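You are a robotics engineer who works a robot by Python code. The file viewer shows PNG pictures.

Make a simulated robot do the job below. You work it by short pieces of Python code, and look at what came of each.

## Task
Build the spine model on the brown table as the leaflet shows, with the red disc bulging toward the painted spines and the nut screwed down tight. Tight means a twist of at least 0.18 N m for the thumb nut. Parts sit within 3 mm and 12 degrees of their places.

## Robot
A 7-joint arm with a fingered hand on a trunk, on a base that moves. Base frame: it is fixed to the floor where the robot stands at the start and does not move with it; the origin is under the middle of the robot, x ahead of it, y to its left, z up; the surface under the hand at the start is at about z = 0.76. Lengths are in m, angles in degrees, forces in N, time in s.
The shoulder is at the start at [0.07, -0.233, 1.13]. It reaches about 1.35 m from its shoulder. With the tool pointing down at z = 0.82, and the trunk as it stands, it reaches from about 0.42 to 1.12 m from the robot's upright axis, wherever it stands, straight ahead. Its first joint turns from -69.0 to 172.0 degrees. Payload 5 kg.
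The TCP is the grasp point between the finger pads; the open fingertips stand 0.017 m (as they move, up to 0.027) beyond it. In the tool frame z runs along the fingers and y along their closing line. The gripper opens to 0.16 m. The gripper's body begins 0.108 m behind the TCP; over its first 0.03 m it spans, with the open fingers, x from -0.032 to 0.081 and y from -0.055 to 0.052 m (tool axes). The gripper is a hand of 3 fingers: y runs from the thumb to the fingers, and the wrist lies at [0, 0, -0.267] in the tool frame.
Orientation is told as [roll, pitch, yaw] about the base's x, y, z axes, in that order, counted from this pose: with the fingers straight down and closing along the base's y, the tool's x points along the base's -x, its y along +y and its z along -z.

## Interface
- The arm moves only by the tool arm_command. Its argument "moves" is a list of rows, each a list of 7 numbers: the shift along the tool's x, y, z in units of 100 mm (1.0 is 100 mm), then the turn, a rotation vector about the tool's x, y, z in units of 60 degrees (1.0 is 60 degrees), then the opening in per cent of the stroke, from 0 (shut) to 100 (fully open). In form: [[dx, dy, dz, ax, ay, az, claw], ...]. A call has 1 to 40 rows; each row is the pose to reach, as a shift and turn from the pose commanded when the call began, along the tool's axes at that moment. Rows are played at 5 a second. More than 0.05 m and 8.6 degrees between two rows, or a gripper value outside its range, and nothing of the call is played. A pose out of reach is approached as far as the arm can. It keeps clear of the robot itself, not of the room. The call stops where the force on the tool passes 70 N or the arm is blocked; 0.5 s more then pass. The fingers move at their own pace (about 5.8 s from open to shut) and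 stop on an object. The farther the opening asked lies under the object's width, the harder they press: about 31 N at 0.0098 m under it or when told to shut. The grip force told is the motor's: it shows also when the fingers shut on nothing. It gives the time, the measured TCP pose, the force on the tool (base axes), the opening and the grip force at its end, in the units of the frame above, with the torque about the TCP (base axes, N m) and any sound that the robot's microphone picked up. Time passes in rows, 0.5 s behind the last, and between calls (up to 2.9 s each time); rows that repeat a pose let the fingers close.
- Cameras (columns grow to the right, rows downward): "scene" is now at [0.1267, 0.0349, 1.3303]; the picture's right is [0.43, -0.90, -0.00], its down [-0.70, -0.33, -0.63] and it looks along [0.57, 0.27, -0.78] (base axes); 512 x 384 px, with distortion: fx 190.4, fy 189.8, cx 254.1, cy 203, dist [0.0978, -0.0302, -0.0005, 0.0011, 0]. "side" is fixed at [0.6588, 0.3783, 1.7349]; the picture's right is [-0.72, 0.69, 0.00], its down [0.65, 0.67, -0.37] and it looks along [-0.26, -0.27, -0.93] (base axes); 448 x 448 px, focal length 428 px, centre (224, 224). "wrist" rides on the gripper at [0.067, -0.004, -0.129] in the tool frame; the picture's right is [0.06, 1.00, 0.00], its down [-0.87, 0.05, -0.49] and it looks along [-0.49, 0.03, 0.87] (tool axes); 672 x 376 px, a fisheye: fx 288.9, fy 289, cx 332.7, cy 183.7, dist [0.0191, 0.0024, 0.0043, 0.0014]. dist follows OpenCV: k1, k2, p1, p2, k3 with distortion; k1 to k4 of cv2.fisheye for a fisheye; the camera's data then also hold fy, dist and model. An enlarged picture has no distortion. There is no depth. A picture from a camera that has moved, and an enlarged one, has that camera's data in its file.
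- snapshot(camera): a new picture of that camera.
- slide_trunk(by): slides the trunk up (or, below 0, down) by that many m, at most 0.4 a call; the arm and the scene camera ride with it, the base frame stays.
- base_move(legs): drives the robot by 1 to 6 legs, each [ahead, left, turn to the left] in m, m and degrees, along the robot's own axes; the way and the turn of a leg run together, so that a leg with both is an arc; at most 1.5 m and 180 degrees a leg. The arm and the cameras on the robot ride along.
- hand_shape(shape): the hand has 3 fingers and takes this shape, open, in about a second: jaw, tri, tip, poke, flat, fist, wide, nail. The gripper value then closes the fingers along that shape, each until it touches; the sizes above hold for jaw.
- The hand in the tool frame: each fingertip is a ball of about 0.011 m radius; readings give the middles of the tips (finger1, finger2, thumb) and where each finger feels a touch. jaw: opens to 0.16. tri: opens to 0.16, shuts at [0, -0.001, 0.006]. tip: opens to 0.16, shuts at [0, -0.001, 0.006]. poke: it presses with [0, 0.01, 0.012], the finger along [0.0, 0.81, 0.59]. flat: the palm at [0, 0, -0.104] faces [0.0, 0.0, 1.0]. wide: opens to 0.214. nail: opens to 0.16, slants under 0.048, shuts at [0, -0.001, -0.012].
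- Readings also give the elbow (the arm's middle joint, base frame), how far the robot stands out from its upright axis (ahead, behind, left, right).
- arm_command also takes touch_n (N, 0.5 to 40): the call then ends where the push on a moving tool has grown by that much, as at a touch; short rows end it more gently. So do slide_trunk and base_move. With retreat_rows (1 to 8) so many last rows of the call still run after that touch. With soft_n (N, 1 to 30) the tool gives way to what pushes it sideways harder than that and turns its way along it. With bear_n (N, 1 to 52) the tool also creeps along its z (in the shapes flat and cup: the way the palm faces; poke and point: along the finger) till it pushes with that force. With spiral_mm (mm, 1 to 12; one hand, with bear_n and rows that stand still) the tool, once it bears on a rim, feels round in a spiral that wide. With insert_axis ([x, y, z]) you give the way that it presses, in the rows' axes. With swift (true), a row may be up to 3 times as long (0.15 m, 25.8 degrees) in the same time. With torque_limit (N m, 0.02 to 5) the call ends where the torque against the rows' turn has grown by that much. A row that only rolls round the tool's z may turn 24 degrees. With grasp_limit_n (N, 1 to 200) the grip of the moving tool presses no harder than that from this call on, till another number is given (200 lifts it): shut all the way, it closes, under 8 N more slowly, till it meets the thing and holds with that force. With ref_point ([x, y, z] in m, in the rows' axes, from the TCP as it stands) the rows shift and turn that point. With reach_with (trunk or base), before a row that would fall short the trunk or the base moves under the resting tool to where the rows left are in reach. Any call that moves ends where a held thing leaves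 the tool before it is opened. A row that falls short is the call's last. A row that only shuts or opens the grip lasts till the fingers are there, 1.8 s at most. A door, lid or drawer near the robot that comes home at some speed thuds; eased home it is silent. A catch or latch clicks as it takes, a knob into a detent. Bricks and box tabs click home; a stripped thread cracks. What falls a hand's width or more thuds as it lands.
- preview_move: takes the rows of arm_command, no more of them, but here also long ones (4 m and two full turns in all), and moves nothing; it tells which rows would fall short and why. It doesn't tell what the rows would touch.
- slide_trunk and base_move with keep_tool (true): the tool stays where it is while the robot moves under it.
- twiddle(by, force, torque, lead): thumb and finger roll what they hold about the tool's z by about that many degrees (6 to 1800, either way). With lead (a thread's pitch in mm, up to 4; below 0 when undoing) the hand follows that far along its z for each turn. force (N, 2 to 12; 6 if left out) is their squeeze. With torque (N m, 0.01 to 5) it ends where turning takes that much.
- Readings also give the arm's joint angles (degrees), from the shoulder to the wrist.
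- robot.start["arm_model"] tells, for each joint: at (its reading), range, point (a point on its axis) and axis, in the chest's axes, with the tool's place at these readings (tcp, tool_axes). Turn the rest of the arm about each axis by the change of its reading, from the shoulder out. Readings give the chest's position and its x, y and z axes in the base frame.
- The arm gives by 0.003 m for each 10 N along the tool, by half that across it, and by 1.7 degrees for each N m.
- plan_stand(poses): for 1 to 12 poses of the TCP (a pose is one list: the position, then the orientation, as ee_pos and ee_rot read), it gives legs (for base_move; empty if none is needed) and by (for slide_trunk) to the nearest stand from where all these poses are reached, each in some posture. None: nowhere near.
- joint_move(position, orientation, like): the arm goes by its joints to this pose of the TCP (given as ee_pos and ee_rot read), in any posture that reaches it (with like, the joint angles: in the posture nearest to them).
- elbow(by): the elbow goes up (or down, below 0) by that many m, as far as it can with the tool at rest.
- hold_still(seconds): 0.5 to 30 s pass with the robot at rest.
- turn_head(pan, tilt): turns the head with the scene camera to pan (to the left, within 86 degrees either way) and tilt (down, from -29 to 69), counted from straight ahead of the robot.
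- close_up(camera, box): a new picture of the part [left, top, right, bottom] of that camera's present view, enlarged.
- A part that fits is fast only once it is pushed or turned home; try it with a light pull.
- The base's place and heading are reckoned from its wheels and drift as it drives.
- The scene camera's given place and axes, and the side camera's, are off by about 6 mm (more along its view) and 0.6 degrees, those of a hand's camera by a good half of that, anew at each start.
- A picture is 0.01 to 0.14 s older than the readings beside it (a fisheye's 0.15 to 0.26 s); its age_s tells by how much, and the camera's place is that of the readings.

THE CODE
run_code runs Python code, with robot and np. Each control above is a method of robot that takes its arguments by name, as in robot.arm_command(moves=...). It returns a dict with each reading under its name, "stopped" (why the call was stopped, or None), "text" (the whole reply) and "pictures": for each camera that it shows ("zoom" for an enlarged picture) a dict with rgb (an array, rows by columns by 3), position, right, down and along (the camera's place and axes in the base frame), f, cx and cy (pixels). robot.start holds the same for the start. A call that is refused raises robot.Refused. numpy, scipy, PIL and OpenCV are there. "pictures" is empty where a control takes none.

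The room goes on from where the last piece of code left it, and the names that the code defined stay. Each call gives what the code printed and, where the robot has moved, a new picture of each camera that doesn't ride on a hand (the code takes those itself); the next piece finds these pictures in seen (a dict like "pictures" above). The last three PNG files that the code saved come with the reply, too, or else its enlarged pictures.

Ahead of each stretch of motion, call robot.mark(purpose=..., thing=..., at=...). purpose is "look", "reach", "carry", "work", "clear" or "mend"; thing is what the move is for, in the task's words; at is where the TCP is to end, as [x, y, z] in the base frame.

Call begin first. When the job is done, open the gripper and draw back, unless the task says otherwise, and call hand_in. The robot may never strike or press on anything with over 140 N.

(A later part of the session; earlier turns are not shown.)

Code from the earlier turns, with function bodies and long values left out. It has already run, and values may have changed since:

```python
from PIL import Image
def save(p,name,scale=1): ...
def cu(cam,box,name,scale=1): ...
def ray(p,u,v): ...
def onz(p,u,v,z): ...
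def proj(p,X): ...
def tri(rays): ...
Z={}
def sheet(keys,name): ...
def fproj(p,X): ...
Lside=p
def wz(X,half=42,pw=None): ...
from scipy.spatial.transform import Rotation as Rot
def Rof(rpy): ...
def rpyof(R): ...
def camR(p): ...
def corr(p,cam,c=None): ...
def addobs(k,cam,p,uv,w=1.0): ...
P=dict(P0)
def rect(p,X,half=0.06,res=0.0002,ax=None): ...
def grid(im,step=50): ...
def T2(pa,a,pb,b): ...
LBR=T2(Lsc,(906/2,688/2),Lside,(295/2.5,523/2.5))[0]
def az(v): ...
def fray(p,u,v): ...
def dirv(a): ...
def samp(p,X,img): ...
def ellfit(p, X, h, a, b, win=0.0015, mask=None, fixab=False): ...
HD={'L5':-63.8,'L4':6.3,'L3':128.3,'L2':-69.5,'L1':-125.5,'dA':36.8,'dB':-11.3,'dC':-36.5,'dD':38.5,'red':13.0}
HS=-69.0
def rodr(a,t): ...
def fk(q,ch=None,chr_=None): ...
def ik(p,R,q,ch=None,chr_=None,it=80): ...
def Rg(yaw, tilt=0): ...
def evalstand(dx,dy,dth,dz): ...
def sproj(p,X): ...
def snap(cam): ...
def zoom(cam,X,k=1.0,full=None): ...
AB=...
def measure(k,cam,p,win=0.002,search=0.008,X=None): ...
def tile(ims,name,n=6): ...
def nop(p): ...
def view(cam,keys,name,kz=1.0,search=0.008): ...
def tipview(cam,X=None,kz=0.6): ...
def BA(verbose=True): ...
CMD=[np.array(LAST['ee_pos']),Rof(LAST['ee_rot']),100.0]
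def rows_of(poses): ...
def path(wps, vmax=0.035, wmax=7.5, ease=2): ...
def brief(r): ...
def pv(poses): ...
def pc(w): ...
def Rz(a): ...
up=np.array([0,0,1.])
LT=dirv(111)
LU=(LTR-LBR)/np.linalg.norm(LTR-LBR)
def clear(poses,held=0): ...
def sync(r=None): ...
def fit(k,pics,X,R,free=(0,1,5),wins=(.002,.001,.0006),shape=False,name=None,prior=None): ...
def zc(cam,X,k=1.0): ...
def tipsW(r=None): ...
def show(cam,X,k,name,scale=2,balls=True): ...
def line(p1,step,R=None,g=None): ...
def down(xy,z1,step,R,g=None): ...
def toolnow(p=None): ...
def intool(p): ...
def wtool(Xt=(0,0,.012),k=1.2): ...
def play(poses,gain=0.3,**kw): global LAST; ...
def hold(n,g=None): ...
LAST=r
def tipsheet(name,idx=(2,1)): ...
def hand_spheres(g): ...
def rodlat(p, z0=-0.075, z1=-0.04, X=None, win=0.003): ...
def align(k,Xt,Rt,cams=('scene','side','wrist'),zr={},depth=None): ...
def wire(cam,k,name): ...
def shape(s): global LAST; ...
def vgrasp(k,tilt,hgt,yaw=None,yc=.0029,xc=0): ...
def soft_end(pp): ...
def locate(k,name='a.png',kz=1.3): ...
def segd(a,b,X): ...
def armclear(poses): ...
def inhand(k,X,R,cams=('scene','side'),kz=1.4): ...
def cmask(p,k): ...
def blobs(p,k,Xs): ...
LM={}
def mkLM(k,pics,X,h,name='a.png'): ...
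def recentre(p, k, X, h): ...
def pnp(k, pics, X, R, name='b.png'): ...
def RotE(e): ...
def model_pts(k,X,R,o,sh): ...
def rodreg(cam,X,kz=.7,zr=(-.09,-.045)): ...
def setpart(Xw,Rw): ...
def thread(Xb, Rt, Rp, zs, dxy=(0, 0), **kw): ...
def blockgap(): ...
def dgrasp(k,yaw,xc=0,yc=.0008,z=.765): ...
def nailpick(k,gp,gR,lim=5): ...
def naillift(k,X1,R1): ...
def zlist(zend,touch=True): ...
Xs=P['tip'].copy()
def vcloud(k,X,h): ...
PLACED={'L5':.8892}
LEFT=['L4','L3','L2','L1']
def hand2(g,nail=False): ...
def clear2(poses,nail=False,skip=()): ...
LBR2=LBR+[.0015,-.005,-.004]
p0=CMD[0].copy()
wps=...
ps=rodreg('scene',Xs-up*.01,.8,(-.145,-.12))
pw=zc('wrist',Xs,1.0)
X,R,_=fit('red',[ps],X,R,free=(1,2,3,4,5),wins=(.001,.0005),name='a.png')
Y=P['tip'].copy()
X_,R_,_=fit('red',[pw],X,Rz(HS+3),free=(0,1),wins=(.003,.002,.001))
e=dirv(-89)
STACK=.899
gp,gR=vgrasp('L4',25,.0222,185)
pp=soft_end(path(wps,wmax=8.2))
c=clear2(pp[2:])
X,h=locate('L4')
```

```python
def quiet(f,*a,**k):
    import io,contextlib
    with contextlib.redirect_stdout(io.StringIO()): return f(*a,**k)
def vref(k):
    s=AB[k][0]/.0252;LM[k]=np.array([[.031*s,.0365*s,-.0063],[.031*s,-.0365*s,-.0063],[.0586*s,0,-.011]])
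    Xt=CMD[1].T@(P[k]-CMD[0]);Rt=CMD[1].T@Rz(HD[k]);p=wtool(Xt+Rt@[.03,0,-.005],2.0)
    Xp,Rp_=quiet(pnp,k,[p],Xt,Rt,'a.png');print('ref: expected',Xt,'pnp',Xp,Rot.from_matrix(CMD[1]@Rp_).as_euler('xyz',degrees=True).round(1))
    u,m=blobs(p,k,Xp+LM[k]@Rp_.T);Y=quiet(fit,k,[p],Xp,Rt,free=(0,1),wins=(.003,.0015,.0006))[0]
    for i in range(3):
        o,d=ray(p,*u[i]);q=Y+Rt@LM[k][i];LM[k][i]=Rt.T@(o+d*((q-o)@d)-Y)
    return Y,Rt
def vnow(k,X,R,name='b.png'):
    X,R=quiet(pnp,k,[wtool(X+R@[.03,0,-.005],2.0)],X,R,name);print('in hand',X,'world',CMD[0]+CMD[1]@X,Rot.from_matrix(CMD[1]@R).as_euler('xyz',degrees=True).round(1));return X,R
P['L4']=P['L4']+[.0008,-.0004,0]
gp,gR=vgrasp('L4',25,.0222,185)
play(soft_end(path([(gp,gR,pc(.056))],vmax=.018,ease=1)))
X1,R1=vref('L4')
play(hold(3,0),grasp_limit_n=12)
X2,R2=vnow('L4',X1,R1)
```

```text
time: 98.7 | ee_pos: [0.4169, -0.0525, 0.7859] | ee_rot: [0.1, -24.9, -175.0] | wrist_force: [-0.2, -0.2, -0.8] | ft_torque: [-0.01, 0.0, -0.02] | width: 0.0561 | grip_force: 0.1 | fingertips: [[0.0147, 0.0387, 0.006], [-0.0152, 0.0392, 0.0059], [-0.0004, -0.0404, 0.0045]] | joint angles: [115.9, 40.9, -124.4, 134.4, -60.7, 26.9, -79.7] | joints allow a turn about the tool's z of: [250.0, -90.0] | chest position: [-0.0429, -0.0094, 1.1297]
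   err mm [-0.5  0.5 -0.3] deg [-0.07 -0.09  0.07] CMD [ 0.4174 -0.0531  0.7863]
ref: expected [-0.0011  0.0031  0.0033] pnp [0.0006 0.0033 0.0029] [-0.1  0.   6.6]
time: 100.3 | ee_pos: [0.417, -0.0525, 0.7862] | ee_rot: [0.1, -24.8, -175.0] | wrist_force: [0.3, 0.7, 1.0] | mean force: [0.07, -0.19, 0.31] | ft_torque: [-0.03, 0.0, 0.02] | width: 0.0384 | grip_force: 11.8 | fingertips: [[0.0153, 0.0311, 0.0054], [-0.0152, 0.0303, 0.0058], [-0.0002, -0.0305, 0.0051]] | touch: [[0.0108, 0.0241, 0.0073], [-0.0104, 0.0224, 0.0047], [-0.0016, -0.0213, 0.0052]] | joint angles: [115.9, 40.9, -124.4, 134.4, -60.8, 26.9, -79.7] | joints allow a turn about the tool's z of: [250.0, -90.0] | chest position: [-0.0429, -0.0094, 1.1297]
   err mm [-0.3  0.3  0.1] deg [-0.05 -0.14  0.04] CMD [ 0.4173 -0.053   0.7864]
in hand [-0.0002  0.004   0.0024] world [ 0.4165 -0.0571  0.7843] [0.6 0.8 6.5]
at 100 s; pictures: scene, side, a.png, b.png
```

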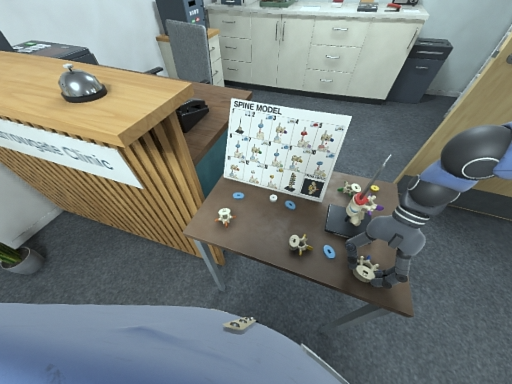

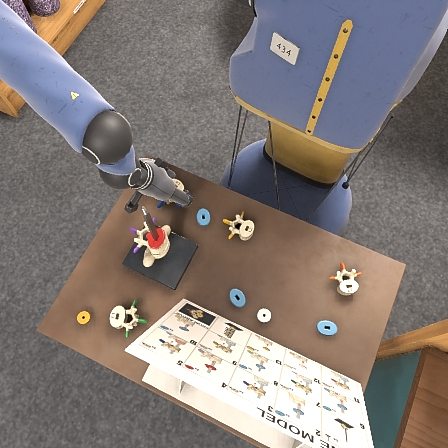

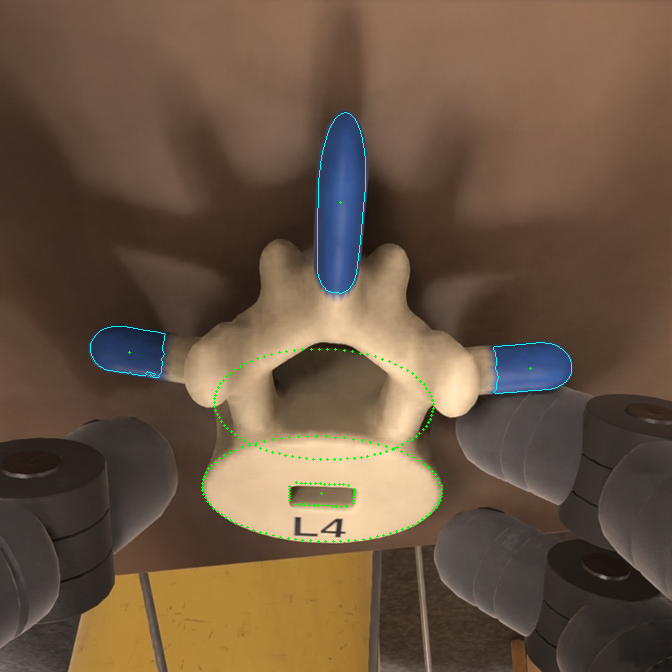

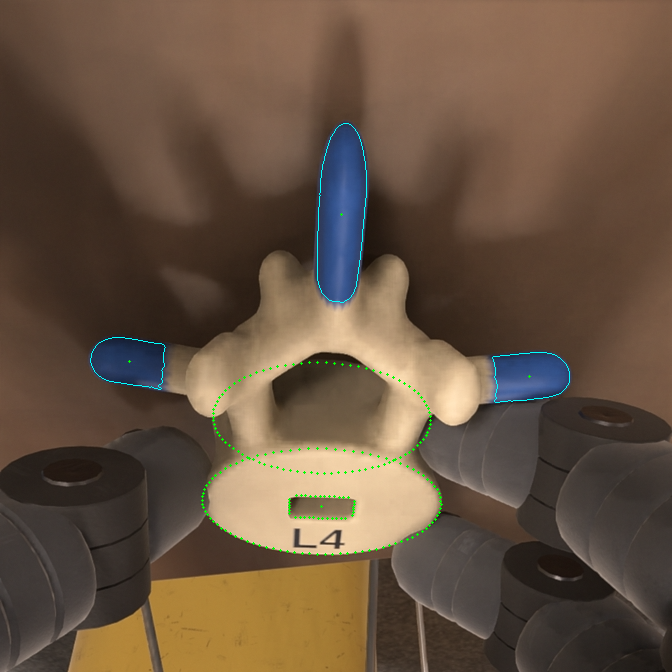

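```python
LEFT.remove('L4')
robot.mark(purpose='carry',thing='blue vertebra',at=[0.554,0.057,0.926])
Rr=Rz(HS)@R2.T;tgt=P['tip']+[.0008,.0003,.025+.006]-Rr@X2;print(rpyof(Rr),tgt)
p0=CMD[0].copy()
pp=soft_end(path([(p0+up*.06,Rof([0,-25,181]),0),(np.array([.43,-.045,1.02]),Rof([0,-25,140]),0),(np.array([.49,.005,1.10]),Rof([0,-25,118]),0),(tgt,Rr,0)],vmax=.032));print(clear2(pp),armclear(pp),len(pp))
play(pp)
X3,R3=vnow('L4',X2,R2)
def valign(k,X3,R3,zr=(-.09,-.045),cams=('scene','side'),reg=('scene',)):
    Xw=CMD[0]+CMD[1]@X3;Rw=CMD[1]@R3;pics=[rodreg(c,Xw-up*.01,.7,zr) if c in reg else zc(c,Xw-up*.01,.7) for c in cams]
    X,R,_=fit(k,pics,Xw,Rw,free=(0,1,2),wins=(.003,.002,.001,.0005),name='a.png');o=X-R[:,2]*.025-P['tip'];print('bottom - rod',o*1000)
    X_,R_,_=fit(k,pics,X,R,free=range(6),wins=(.001,.0005));print('   free tilt:',(X_-R_[:,2]*.025-P['tip'])*1000)
    return o,Rw
o,Rw=valign('L4',X3,R3)
```

```text
[  0.639  -24.1013 109.2723] [0.5559 0.0591 1.0869]
{'stack': 0.023, 'rod': 0.012} {'forearm_axis_rod': np.float64(0.105), 'forearm_axis_leaf': np.float64(0.328), 'joint_margin': 7} 18
time: 104.3 | ee_pos: [0.5565, 0.0583, 1.0873] | ee_rot: [0.6, -24.0, 109.1] | wrist_force: [0.8, 0.4, -0.6] | ft_torque: [0.03, -0.01, 0.02] | width: 0.038 | grip_force: 12.4 | fingertips: [[0.0142, 0.0307, 0.0068], [-0.0152, 0.0303, 0.0058], [-0.0002, -0.0305, 0.0051]] | touch: [[0.0114, 0.0239, 0.0083], [-0.0098, 0.0227, 0.0055], [-0.0005, -0.021, 0.0051]] | joint angles: [134.4, 47.3, -109.4, 122.9, -58.4, 38.2, -5.2] | joints allow a turn about the tool's z of: [180.0, -170.0] | chest position: [-0.0432, -0.0098, 1.13]
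   err mm [ 1.1 -0.9  0.3] deg [-0.06 -0.05 -0.18] CMD [0.5563 0.0589 1.087 ]
in hand [-0.0001  0.004   0.0025] world [0.5521 0.0586 1.0848] [  0.1   1.1 -69. ]
   rod in scene 0.05
L4 fit [0.5517 0.0587 1.0851] [  0.1   1.1 -69. ] inliers [0.24 0.36] 
bottom - rod [0.6343 0.5487 6.2379]
L4 fit [0.5515 0.0587 1.0853] [  1.7   0.4 -67.5] inliers [0.32 0.29] 
   free tilt: [1.2272 0.6009 6.4684]
at 104 s; pictures: scene, side, b.png, a.png
```

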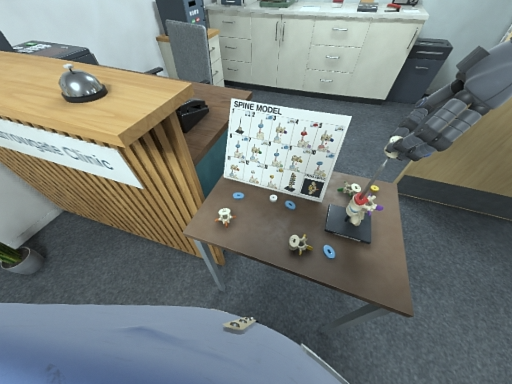

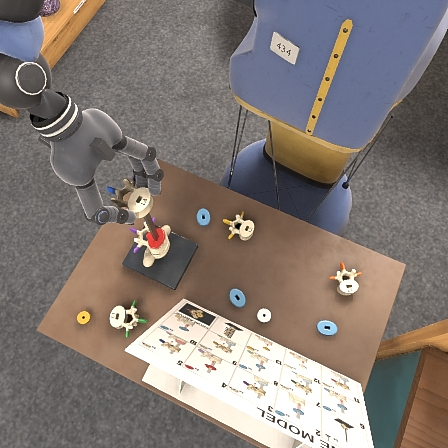

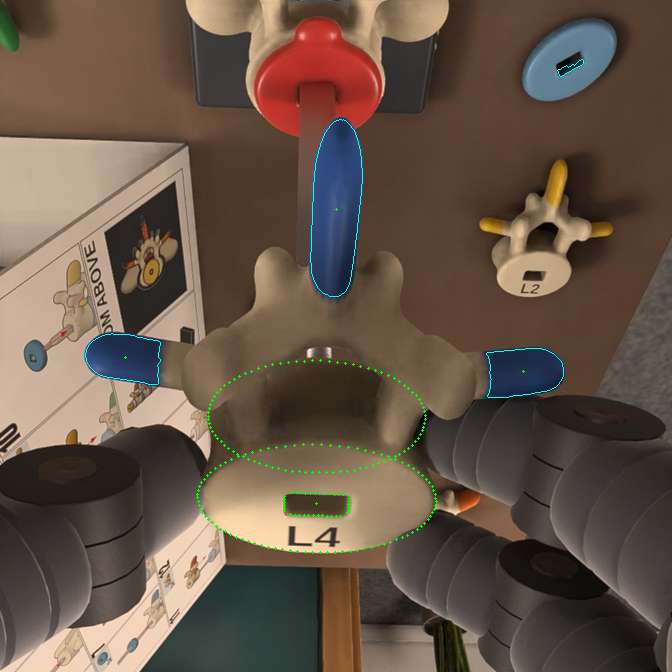

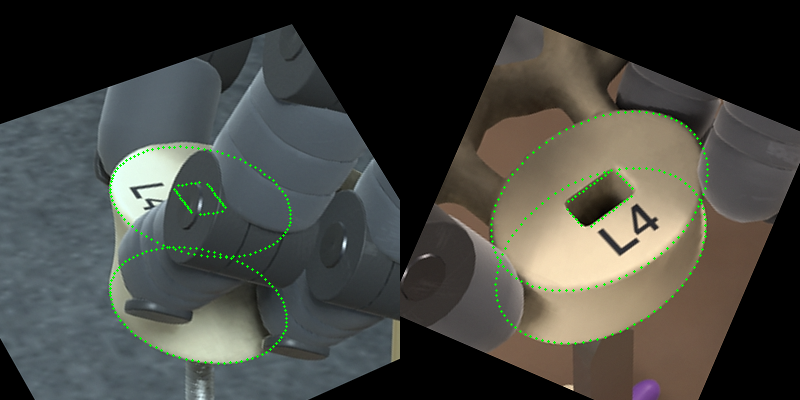

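```python
Xb,Rt=setpart(P['tip']+[.0008,.0005,.0062],RotE([.5,.7,-68.8]))
zs=zlist(STACK);print(len(zs))
r=thread(Xb,Rt,Rz(HS),zs[:40],touch_n=4.5);print('bottom z',(CMD[0]+CMD[1]@Xb)[2],blockgap())
show('scene',CMD[0]+up*.04+dirv(HS)*.02,1.6,'a.png',balls=False);save(snap('wrist'),'b.png',1.5)
```

```text
40
time: 112.8 | ee_pos: [0.5535, 0.0591, 0.9262] | ee_rot: [0.8, -23.5, 109.0] | wrist_force: [0.3, -0.2, 0.6] | ft_torque: [0.02, 0.0, -0.01] | width: 0.0378 | grip_force: 11.8 | fingertips: [[0.0147, 0.0307, 0.006], [-0.0152, 0.0306, 0.0072], [-0.0002, -0.0305, 0.0051]] | touch: [[0.0109, 0.0244, 0.008], [-0.0105, 0.0226, 0.0056], [-0.001, -0.0221, 0.0049]] | joint angles: [122.9, 47.7, -114.6, 127.8, -53.1, 22.7, -7.4] | joints allow a turn about the tool's z of: [180.0, -160.0] | chest position: [-0.043, -0.0097, 1.1295] | stopped in row 40: the force on the tool changed by as much as was asked; the commanded pose now lies on the row's line, as far along as the tool got
   err mm [-1.4  0.5  4.6] deg [ 0.14 -0.3  -0.02] CMD [0.5556 0.0587 0.9265]
bottom z 0.8996435510402319 0.0006754905220368907
at 113 s; pictures: scene, side, a.png, b.png
```

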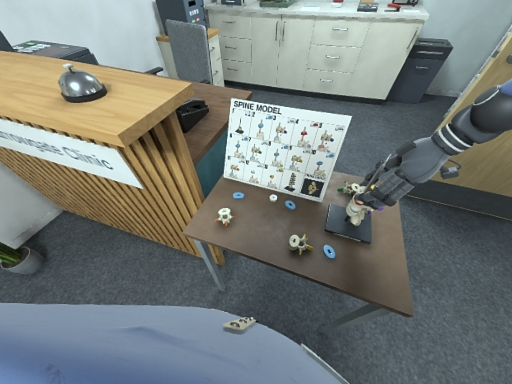

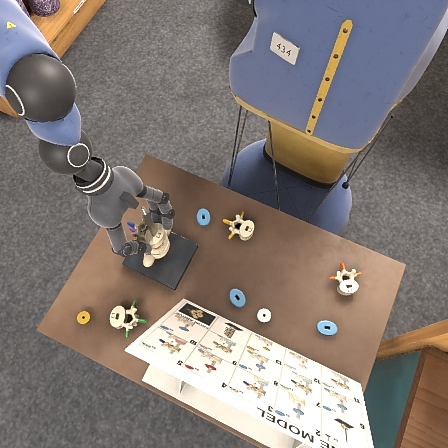

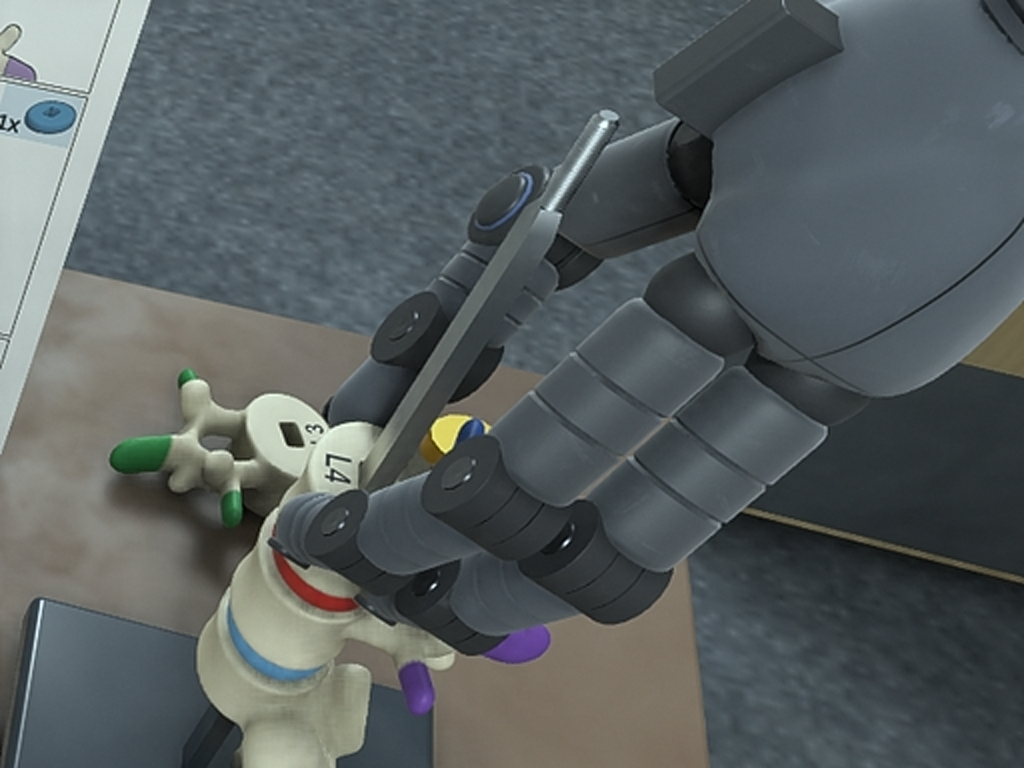

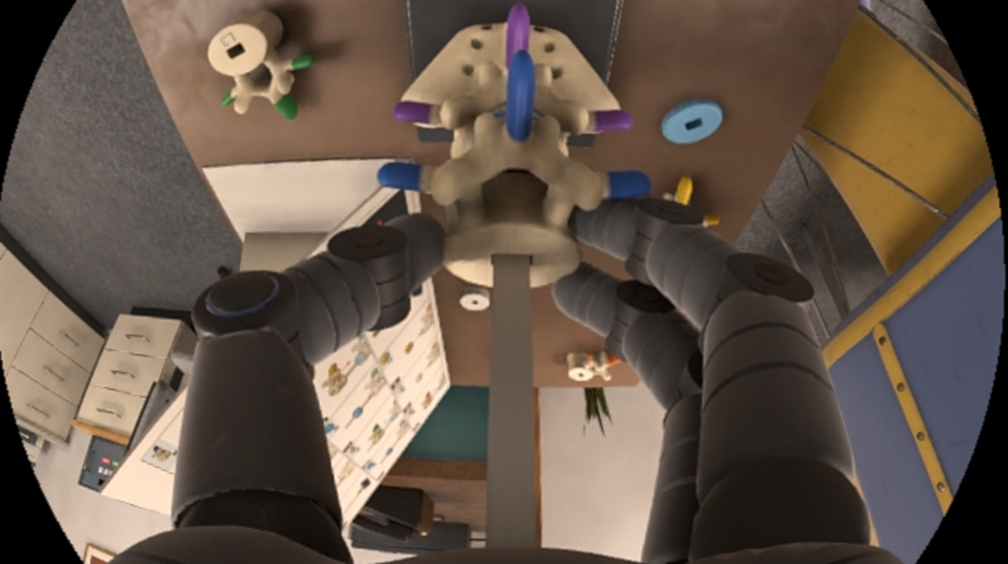

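```python
robot.mark(purpose='clear',thing='blue vertebra',at=[0.556,0.058,0.975])
play(hold(1,pc(.07)),gain=0)
p0=CMD[0].copy();R_=CMD[1]
play(path([(p0+up*.045,R_,pc(.09))],vmax=.025,ease=1))
def seat(k,z,h=HS,reg=True):
    Xs=P['tip'].copy();Xs[2]=z;pics=[zc(c,Xs-up*.005,.9) for c in('scene','side')]
    X,R,_=quiet(fit,k,pics,Xs,Rz(h),free=(0,1,2),wins=(.003,.002,.001));X,R,_=fit(k,pics,X,R,free=(0,1,2,5),wins=(.0015,.001,.0005),name='a.png');return X,R
X,R=seat('L4',STACK+.025);PLACED['L4']=X[2];STACK=X[2]+.0005
# leaflet corners, from the fixed camera
q=corr(Lside,'side');LBR2=onz(q,295/2.5,523/2.5,.764);LBL2=onz(q,1003/2.5,862/2.5,.764);print(LBR2,LBL2,az(LBL2-LBR2))
for k,yaws in(('dA',(125.1,-54.9)),('dB',(79.5,69.5,64.5,169.5)),('dC',(233,243))):
    for yaw in yaws:
        gp,gR=dgrasp(k,yaw,z=.759);print(k,yaw,clear2([(gp,gR,pc(.038))],nail=True),armclear([(gp,gR,0)]*12))
p=zc('side',P['dB']+[.02,.02,0],2.0);Image.fromarray(grid(rect(p,P['dB'],.1,.00025),40)).save('b.png')
```

```text
time: 114.1 | ee_pos: [0.5546, 0.0598, 0.9254] | ee_rot: [0.8, -23.5, 109.0] | wrist_force: [0.5, 1.1, -1.3] | mean force: [-0.08, -0.74, 0.39] | ft_torque: [0.0, 0.01, -0.03] | width: 0.0695 | grip_force: 0.1 | fingertips: [[0.015, 0.0448, 0.0058], [-0.0156, 0.0447, 0.0072], [0.0004, -0.0471, 0.0047]] | joint angles: [122.9, 47.6, -114.6, 127.8, -53.1, 22.7, -7.3] | joints allow a turn about the tool's z of: [180.0, -160.0] | chest position: [-0.0428, -0.0097, 1.1295]
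   err mm [-1.2  1.1 -0.8] deg [ 0.18 -0.2   0.02] CMD [0.5556 0.0587 0.9265]
time: 115.2 | ee_pos: [0.5552, 0.0595, 0.9716] | ee_rot: [0.8, -23.5, 109.0] | wrist_force: [-0.3, -0.5, 0.3] | ft_torque: [0.0, 0.04, 0.0] | width: 0.0897 | grip_force: 0.1 | fingertips: [[0.0148, 0.0551, 0.0067], [-0.0152, 0.0548, 0.0073], [0.0, -0.0556, 0.005]] | joint angles: [125.6, 47.9, -112.0, 127.0, -55.4, 27.1, -6.4] | joints allow a turn about the tool's z of: [180.0, -170.0] | chest position: [-0.0429, -0.0097, 1.1294]
   err mm [0.1 1.2 0.4] deg [ 0.16 -0.26  0.02] CMD [0.5556 0.0591 0.9717]
L4 fit [0.5506 0.0593 0.924 ] [  0.    0.  -68.4] inliers [0.23 0.34] 
[0.5839 0.1628 0.764 ] [0.4332 0.5561 0.764 ] 110.96864042763627
dA 125.1 {'L1': 0.013, 'leaf': 0.013} {'forearm_axis_rod': np.float64(0.224), 'forearm_axis_leaf': np.float64(0.228), 'joint_margin': 10}
dA -54.9 {'L1': 0.017, 'leaf': 0.014} {'forearm_axis_rod': np.float64(0.094), 'forearm_axis_leaf': np.float64(0.221), 'joint_margin': 0}
dB 79.5 {'leaf': -0.002} {'forearm_axis_rod': np.float64(0.095), 'forearm_axis_leaf': np.float64(0.204), 'joint_margin': 23}
dB 69.5 {'leaf': 0.003} {'forearm_axis_rod': np.float64(0.093), 'forearm_axis_leaf': np.float64(0.204), 'joint_margin': 22}
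dB 64.5 {'leaf': 0.006} {'forearm_axis_rod': np.float64(0.092), 'forearm_axis_leaf': np.float64(0.204), 'joint_margin': 22}
dB 169.5 {'L2': 0.067, 'leaf': 0.014} {'forearm_axis_rod': np.float64(0.107), 'forearm_axis_leaf': np.float64(0.204), 'joint_margin': 27}
dC 233 {'stack': 0.017, 'rod': 0.073, 'L2': -0.002} {'forearm_axis_rod': np.float64(0.124), 'forearm_axis_leaf': np.float64(0.354), 'joint_margin': 3}
dC 243 {'stack': 0.01, 'rod': 0.066, 'L2': 0.007} {'forearm_axis_rod': np.float64(0.124), 'forearm_axis_leaf': np.float64(0.354), 'joint_margin': 3}
at 115 s; pictures: scene, side, a.png, b.png
```

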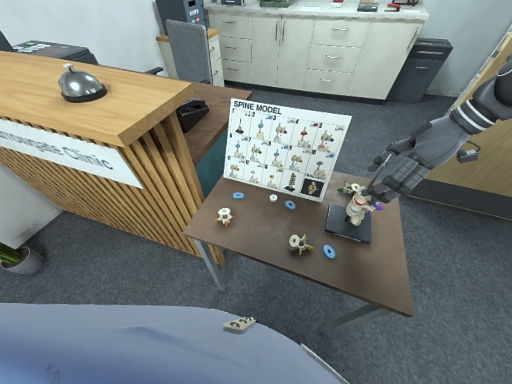

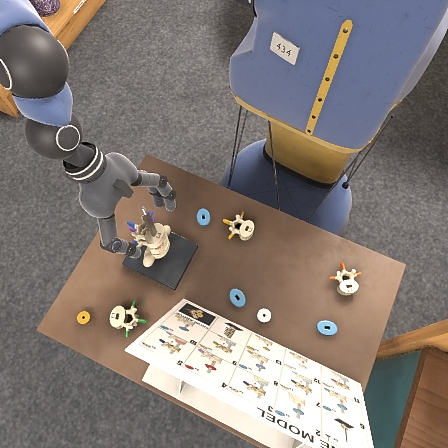

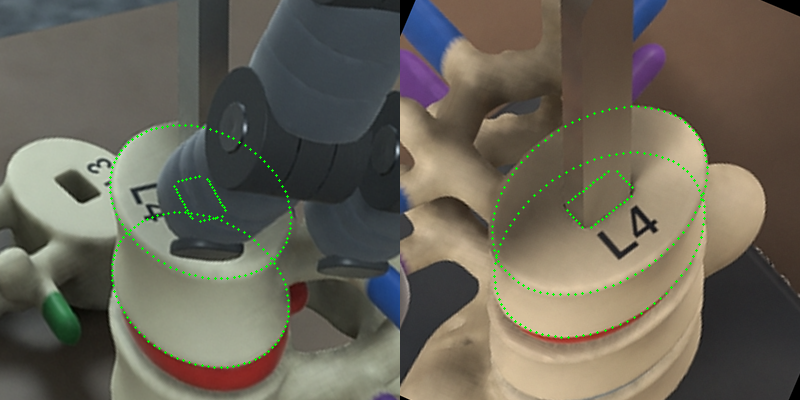

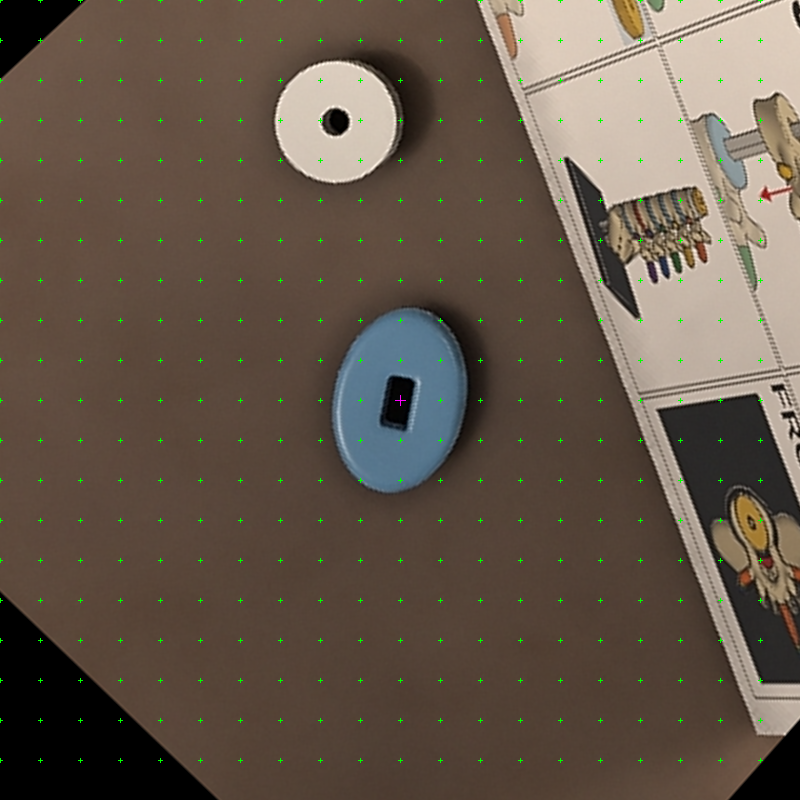

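```python
gp,gR=dgrasp('dA',125.1,z=.7635)
robot.mark(purpose='reach',thing='second blue disc',at=[float(a) for a in gp])
p0=CMD[0].copy()
wps=[(p0+[-.004,0,.07],Rof([0,-19,110]),pc(.15)),(np.array([.51,.11,1.10]),Rof([0,-11,113]),pc(.13)),(np.array([.41,.35,.97]),Rof([0,-2,122]),pc(.07)),(gp+[-.004,-.004,.09],gR,pc(.045)),(gp+up*.035,gR,pc(.036))]
CMD[2]=100;pp=soft_end(path(wps));gs=[(p,R,max(22.5,100-3.4*i)) for i,(p,R,g) in enumerate(pp)];c=clear2(gs,True);print(len(pp),c,clear(gs),armclear(pp));pv(pp)
```

```text
22 {'stack': 0.061, 'rod': 0.034, 'L1': 0.036, 'leaf': 0.038} {'rod': 0.028, 'leaf': 0.031, 'counter': 0.079} {'forearm_axis_rod': np.float64(0.204), 'forearm_axis_leaf': np.float64(0.231), 'joint_margin': 11}
22 rows; every row is in reach
fingertips at the last pose, as now bent (base frame): [[0.361, 0.388, 0.791], [0.344, 0.412, 0.791], [0.444, 0.464, 0.793]]
at 115 s; pictures: scene, side
```

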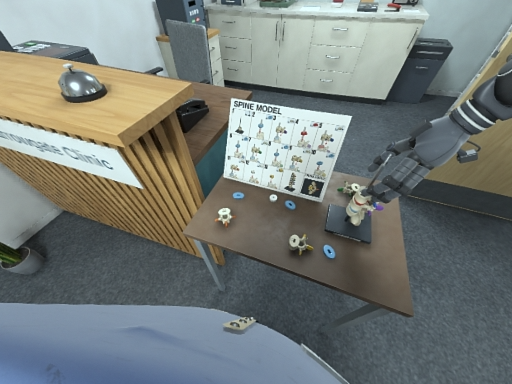

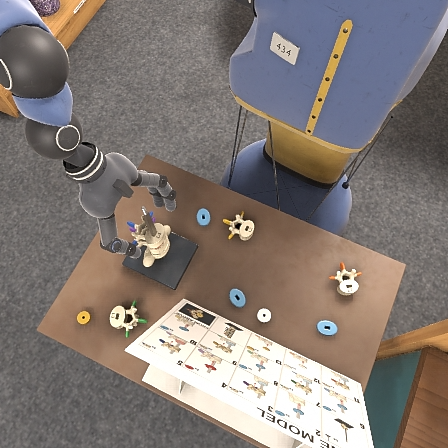

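```python
shape('nail')
play([(p,R,pc(.036)) for p,R,g in pp],grasp_limit_n=200)
X,h=locate('dA',kz=1.1);save(snap('wrist'),'b.png',1.5);show('scene',CMD[0],1.5,'c.png',balls=False);
```

```text
time: 116.1 | ee_pos: [0.555, 0.0596, 0.9714] | ee_rot: [0.8, -23.5, 109.0] | wrist_force: [0.0, -0.3, 0.8] | ft_torque: [-0.01, -0.02, -0.03] | width: 0.1563 | grip_force: 0.1 | fingertips: [[0.0146, 0.0902, 0.006], [-0.0153, 0.0887, 0.0072], [-0.0003, -0.0912, 0.0051]] | joint angles: [125.6, 47.9, -112.0, 127.0, -55.4, 27.1, -6.4] | chest position: [-0.0429, -0.0097, 1.1295]
time: 120.7 | ee_pos: [0.3978, 0.4327, 0.7979] | ee_rot: [0.1, -0.1, 125.0] | wrist_force: [0.4, 1.2, 0.5] | ft_torque: [0.0, -0.01, -0.02] | width: 0.0354 | grip_force: 0.1 | fingertips: [[0.0153, 0.0285, -0.0117], [-0.0141, 0.028, -0.0125], [0.0002, -0.0304, -0.0126]] | joint angles: [117.6, -12.1, -113.4, 102.4, -55.8, 20.2, 5.9] | joints allow a turn about the tool's z of: [170.0, -100.0] | chest position: [-0.0445, -0.0067, 1.1296]
   err mm [-0.6  1.2  0.1] deg [-0.04  0.05 -0.06] CMD [0.3982 0.4314 0.7985]
dA fit [0.4011 0.4277 0.763 ] [ 0.   0.  35.1] inliers [0.5] 
dA fit [0.401  0.4279 0.763 ] [ 0.   0.  34.2] inliers [0.56] 
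   shift mm [ 3.3 -2.6  0. ]
at 121 s; pictures: scene, side, a.png, b.png, c.png
```

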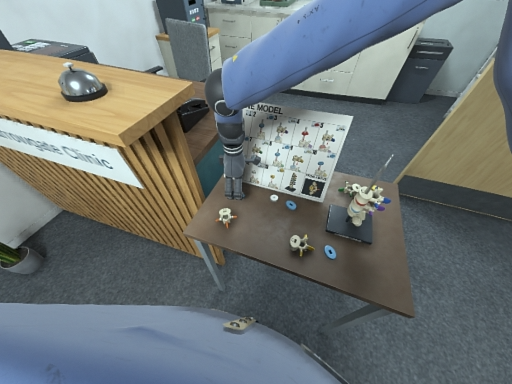

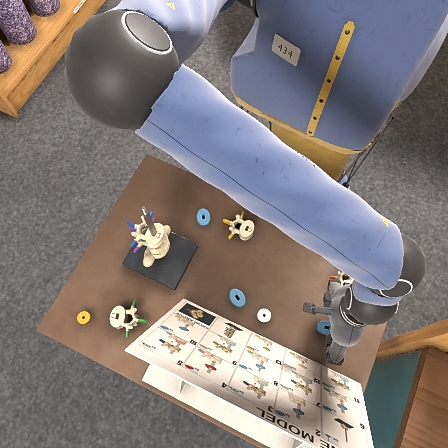

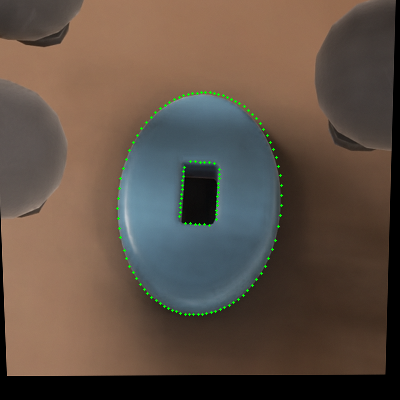

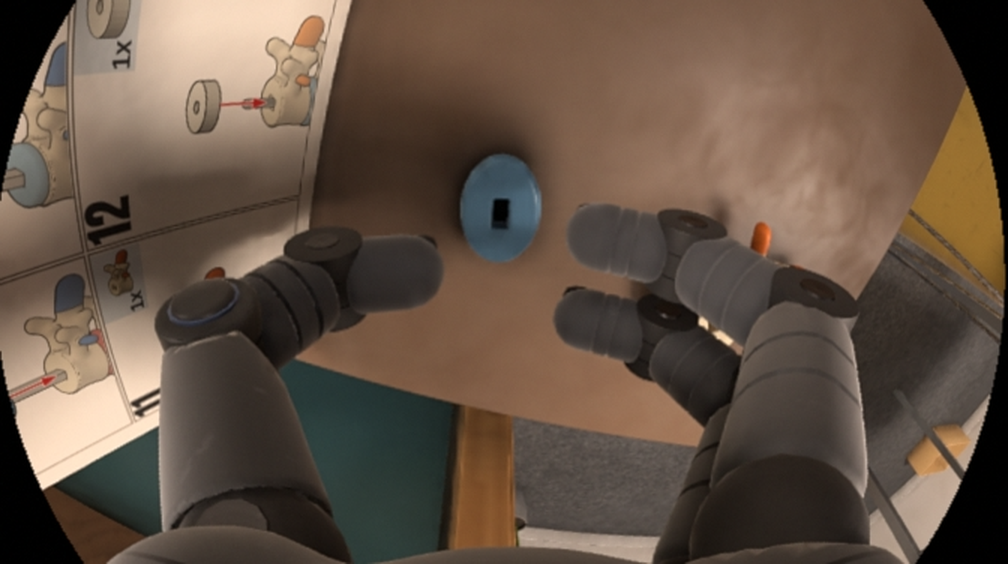

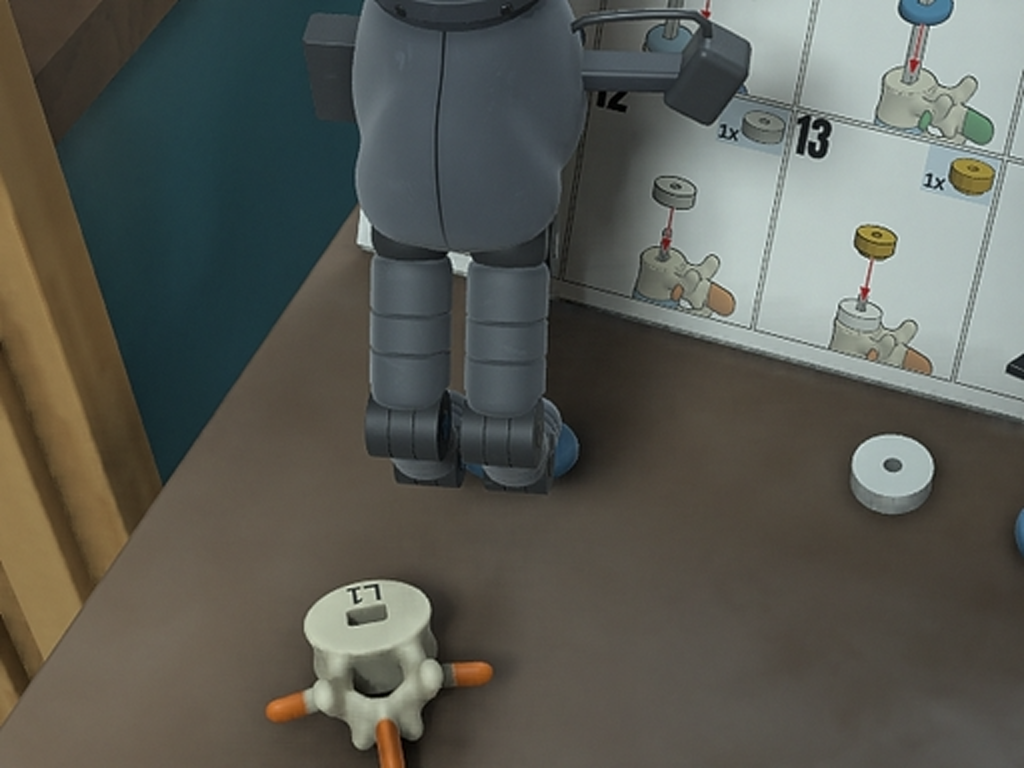

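```python
def locate(k,name='a.png',kz=1.3):
    Xt=CMD[1].T@(P[k]-CMD[0]);p=wtool(Xt,kz);q=dict(p);q['position']=CMD[0]+CMD[1]@p['position']
    for a in('right','down','along'): q[a]=CMD[1]@p[a]
    X,R,_=quiet(fit,k,[q],P[k],Rz(HD[k]),free=(0,1),wins=(.004,.003,.002));X,R,_=fit(k,[q],X,R,free=(0,1,2,5) if k not in('wash','nut') else(0,1,2),wins=(.0015,.001,.0005),name=name);print('   shift mm',((X-P[k])*1000).round(1))
    return np.r_[X[:2],P[k][2]],az(R[:,0])
X,h=locate('dA',kz=1.1)
P['dA']=X;HD['dA']=h
gp,gR=dgrasp('dA',h+90,z=.763)
X1,R1=nailpick('dA',gp,gR)
robot.mark(purpose='carry',thing='second blue disc',at=[0.552,0.058,0.956])
if LAST['width']>.018 and LAST['grip_force']>3: X2,R2=naillift('dA',X1,R1)
```

```text
dA fit [0.4006 0.4281 0.7613] [ 0.   0.  35.3] inliers [0.9] 
   shift mm [ 2.9 -2.4 -1.7]
time: 122.3 | ee_pos: [0.4008, 0.4304, 0.7619] | ee_rot: [0.0, -0.2, 125.0] | wrist_force: [0.0, 0.3, 0.0] | ft_torque: [0.0, -0.02, 0.02] | width: 0.0354 | grip_force: 0.0 | fingertips: [[0.0153, 0.0285, -0.0117], [-0.0141, 0.028, -0.0125], [0.0002, -0.0304, -0.0126]] | joint angles: [114.9, -12.5, -115.4, 102.1, -55.0, 17.4, 5.5] | joints allow a turn about the tool's z of: [170.0, -90.0] | chest position: [-0.0446, -0.0068, 1.1296]
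   err mm [ 0.2  0.8 -1. ] deg [ 0.1   0.04 -0.26] CMD [0.4013 0.4289 0.7627]
time: 123.5 | ee_pos: [0.4005, 0.4287, 0.7587] | ee_rot: [0.0, -0.2, 125.0] | wrist_force: [0.0, 0.3, 1.4] | mean force: [-0.05, 0.16, 0.07] | ft_torque: [-0.04, 0.01, 0.0] | width: 0.0356 | grip_force: 0.1 | fingertips: [[0.0153, 0.0285, -0.0117], [-0.0141, 0.028, -0.0125], [0.0002, -0.0304, -0.0126]] | touch: [[0.0165, 0.0221, -0.0015], [-0.0148, 0.0222, -0.0007], -] | joint angles: [114.6, -12.6, -115.6, 102.1, -54.9, 17.2, 5.5] | joints allow a turn about the tool's z of: [170.0, -90.0] | chest position: [-0.0447, -0.0068, 1.1297]
   err mm [-0.5  0.4 -3.6] deg [ 0.09  0.06 -0.13] CMD [0.4012 0.429  0.7591]
time: 125.0 | ee_pos: [0.4027, 0.4285, 0.7575] | ee_rot: [0.0, -0.2, 125.0] | wrist_force: [0.1, 0.2, 0.9] | mean force: [-0.42, -0.08, 2.32] | ft_torque: [-0.02, 0.03, 0.0] | width: 0.0253 | grip_force: 4.9 | fingertips: [[0.0148, 0.0208, -0.0117], [-0.0149, 0.0233, -0.0112], [0.0002, -0.0247, -0.0139]] | touch: [[0.0133, 0.0171, -0.0079], [-0.0121, 0.0149, -0.0104], [-0.0008, -0.0159, -0.0096]] | joint angles: [114.6, -12.6, -115.6, 102.0, -54.9, 17.1, 5.4] | joints allow a turn about the tool's z of: [170.0, -90.0] | chest position: [-0.0447, -0.0069, 1.1296]
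   err mm [ 1.  -0.7 -1.1] deg [ 0.1   0.05 -0.17] CMD [0.4015 0.4288 0.758 ]
dA fit [-0.0015  0.0009 -0.0058] [179.4   1.  -89.8] inliers [0.76] 
time: 126.4 | ee_pos: [0.4023, 0.4304, 0.7847] | ee_rot: [0.1, -0.1, 125.2] | wrist_force: [0.1, 1.0, -0.4] | ft_torque: [0.0, -0.01, -0.02] | width: 0.0246 | grip_force: 5.2 | fingertips: [[0.0148, 0.0208, -0.0117], [-0.0149, 0.0233, -0.0112], [-0.0007, -0.0263, -0.0138]] | touch: [[0.011, 0.0131, -0.0099], [-0.0127, 0.0145, -0.0106], [-0.0006, -0.0162, -0.0098]] | joint angles: [116.3, -11.8, -113.9, 102.3, -56.0, 18.9, 5.3] | joints allow a turn about the tool's z of: [170.0, -100.0] | chest position: [-0.0446, -0.0068, 1.1296]
   err mm [ 1.2  0.8 -0.8] deg [ 0.01  0.08 -0.05] CMD [0.4018 0.429  0.7858]
dA fit [-0.0016  0.0008 -0.0053] [-179.5    0.5  -90.1] inliers [0.81]
at 126 s; pictures: scene, side, a.png, b.png
```

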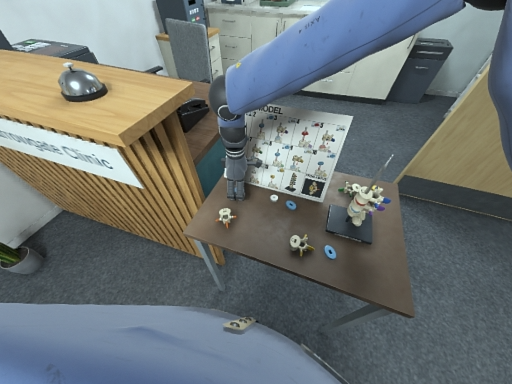

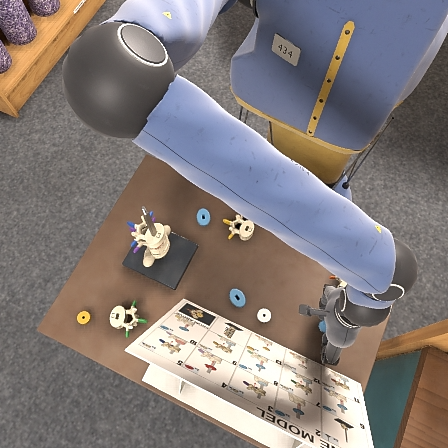

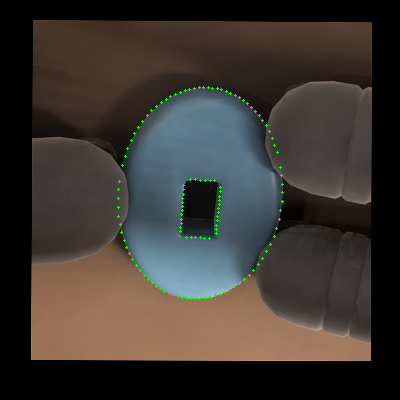

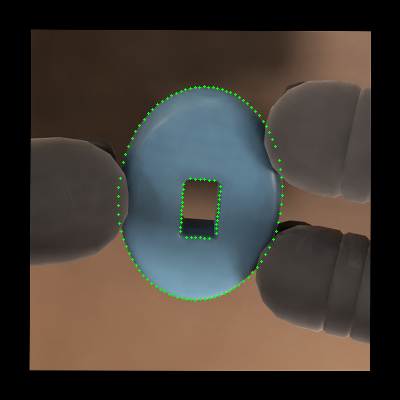

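```python
def soft_end(pp):
    (a,Ra,ga),(b,Rb,gb)=(pp[-2] if len(pp)>1 else tuple(CMD)),pp[-1];d=Rot.from_matrix(Rb@Ra.T).as_rotvec()
    return pp[:-1]+[(a+f*(b-a),Rot.from_rotvec(f*d).as_matrix()@Ra,gb) for f in(.8,.98)]+[pp[-1]]
Rp=Rz(HS);Rr=Rp@R2.T;tgt=P['tip']+[.0005,.0005,.010]-Rr@X2;print(rpyof(Rr),tgt)
pp=soft_end(path([(np.array([.405,.39,.93]),Rof([0,0,105]),0),(np.array([.49,.16,1.085]),Rof([0,0,42]),0),(tgt,Rr,0)],vmax=.033));print(clear2(pp[:-5],True),clear(pp),armclear(pp),len(pp))
play(pp)
X3,R3,_=fit('dA',[wtool(X2)],X2,R2,free=range(6),wins=(.002,.001,.0005),name='b.png')
def dalign(k,Xt,Rt,depth=.004,wz=(-.075,-.04),sz=(-.075,-.04),round_=False):
    Xw=CMD[0]+CMD[1]@Xt;Rw=CMD[1]@Rt;A=[];b=[];ims=[];ims2=[];rays=[];yaws=[]
    for cam,w in(('scene',1),('side',1),('wrist',.6)):
        p=zc(cam,Xw,.7 if cam!='wrist' else 1.3);X,R,_=quiet(fit,k,[p],Xw,Rw,free=(0,1),wins=(.003,.002,.001));X,R,_=fit(k,[p],X,R,free=(0,1),wins=(.001,.0005),name='t.png');ims.append(np.array(Image.open('t.png')))
        z0,z1=wz if cam=='wrist' else sz;e,c,d,im=rodlat(zc(cam,P['tip']+up*(z0+z1)/2,.7 if cam!='wrist' else 1),z0,z1);ims2.append(im)
        if cam=='side': c=-.00005
        Xb=X-R[:,2]*depth;vh=np.cross(up,e);sc=((P['tip']-p['position'])@vh)/((Xb-p['position'])@vh);off=((Xb-P['tip'])@e)*sc-c
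        A.append(e[:2]*w);b.append(off*w);print('   ',cam,'e',round(az(e)),'rod',round(c*1000,2),'hole-rod',round(off*1000,2))
        if cam!='wrist': rays.append((p['position'],(X-p['position'])/np.linalg.norm(X-p['position'])))
    s=np.linalg.lstsq(np.array(A),np.array(b),rcond=None)[0];tile(ims+ims2,'a.png',3);import os;os.remove('t.png')
    o=np.r_[s,(tri(rays)[0][2]+Xw[2])/2-depth-P['tip'][2]];print('bottom - rod mm',(o*1000).round(2),'resid',((np.array(A)@s-b)*1000).round(2));return o,Rw
o,Rw=dalign('dA',X3,R3)
```

```text
[ 0.543   0.5019 20.93  ] [0.5501 0.0578 1.0586]
{'rod': 0.033, 'L1': 0.047, 'leaf': 0.035} {'rod': -0.006, 'leaf': 0.027, 'counter': 0.084} {'forearm_axis_rod': np.float64(0.252), 'forearm_axis_leaf': np.float64(0.228), 'joint_margin': 4} 22
time: 131.8 | ee_pos: [0.55, 0.0599, 1.0595] | ee_rot: [0.3, 0.4, 21.3] | wrist_force: [-0.3, 0.5, -0.3] | ft_torque: [-0.03, -0.01, -0.02] | width: 0.0231 | grip_force: 4.7 | fingertips: [[0.0149, 0.02, -0.0122], [-0.0151, 0.0219, -0.0118], [-0.0003, -0.0258, -0.012]] | touch: [[0.0098, 0.0139, -0.0079], [-0.0111, 0.0144, -0.0087], [-0.0012, -0.0167, -0.0091]] | joint angles: [139.4, 31.0, -114.7, 122.0, -69.8, 36.9, 83.3] | joints allow a turn about the tool's z of: [90.0, -260.0] | chest position: [-0.0429, -0.0091, 1.1285]
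   err mm [-0.4  1.4  0.9] deg [-0.15 -0.15  0.32] CMD [0.55   0.0582 1.0588]
dA fit [-0.0017  0.0003 -0.0044] [179.2  -0.6 -89.9] inliers [0.78] 
dA fit [0.5534 0.058  1.0632] [ -1.3   1.  -69.1] inliers [0.52] 
    scene e -89 rod -0.1 hole-rod 0.71
dA fit [0.5519 0.0576 1.0632] [ -1.3   1.  -69.1] inliers [0.52] 
    side e 161 rod -0.05 hole-rod -1.1
dA fit [0.5513 0.0594 1.0632] [ -1.3   1.  -69.1] inliers [0.63] 
    wrist e -65 rod -2.7 hole-rod 2.07
bottom - rod mm [ 0.99 -0.92  5.71] resid [ 0.23 -0.13 -0.49]
at 132 s; pictures: scene, side, b.png, a.png
```

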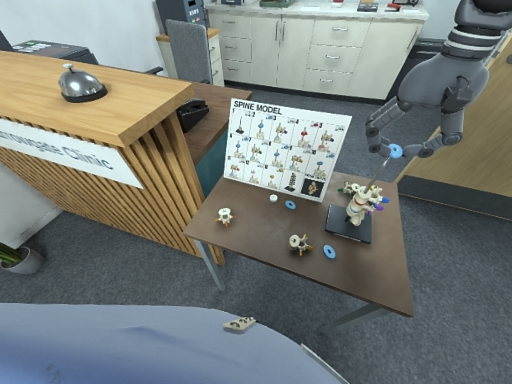

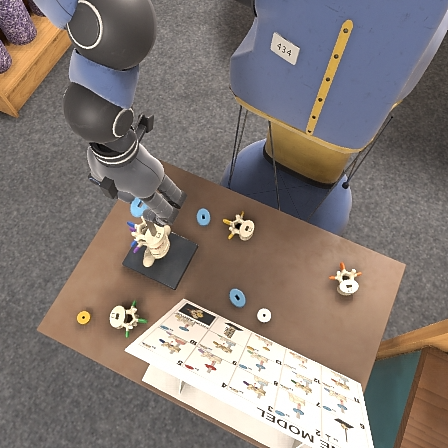

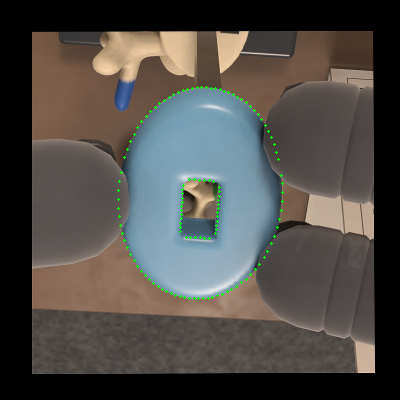

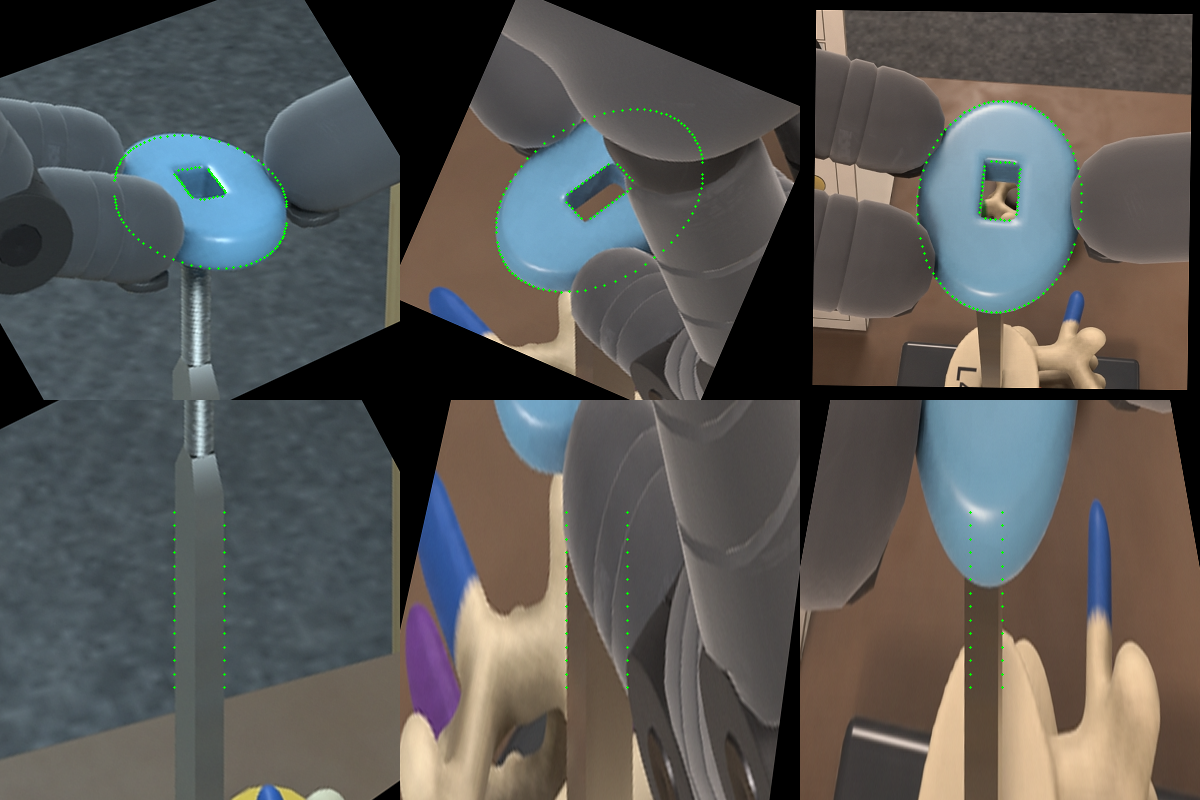

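```python
o,Rw=dalign('dA',X3,R3,wz=(-.1,-.06))
```

```text
dA fit [0.5534 0.058  1.0632] [ -1.3   1.  -69.1] inliers [0.48] 
    scene e -89 rod -0.1 hole-rod 0.69
dA fit [0.5519 0.0576 1.0632] [ -1.3   1.  -69.1] inliers [0.52] 
    side e 161 rod -0.05 hole-rod -1.1
dA fit [0.5513 0.0594 1.0632] [ -1.3   1.  -69.1] inliers [0.61] 
    wrist e -65 rod 2.65 hole-rod -3.3
bottom - rod mm [0.7  0.25 5.72] resid [-0.93  0.52  2.02]
at 132 s; pictures: a.png
```

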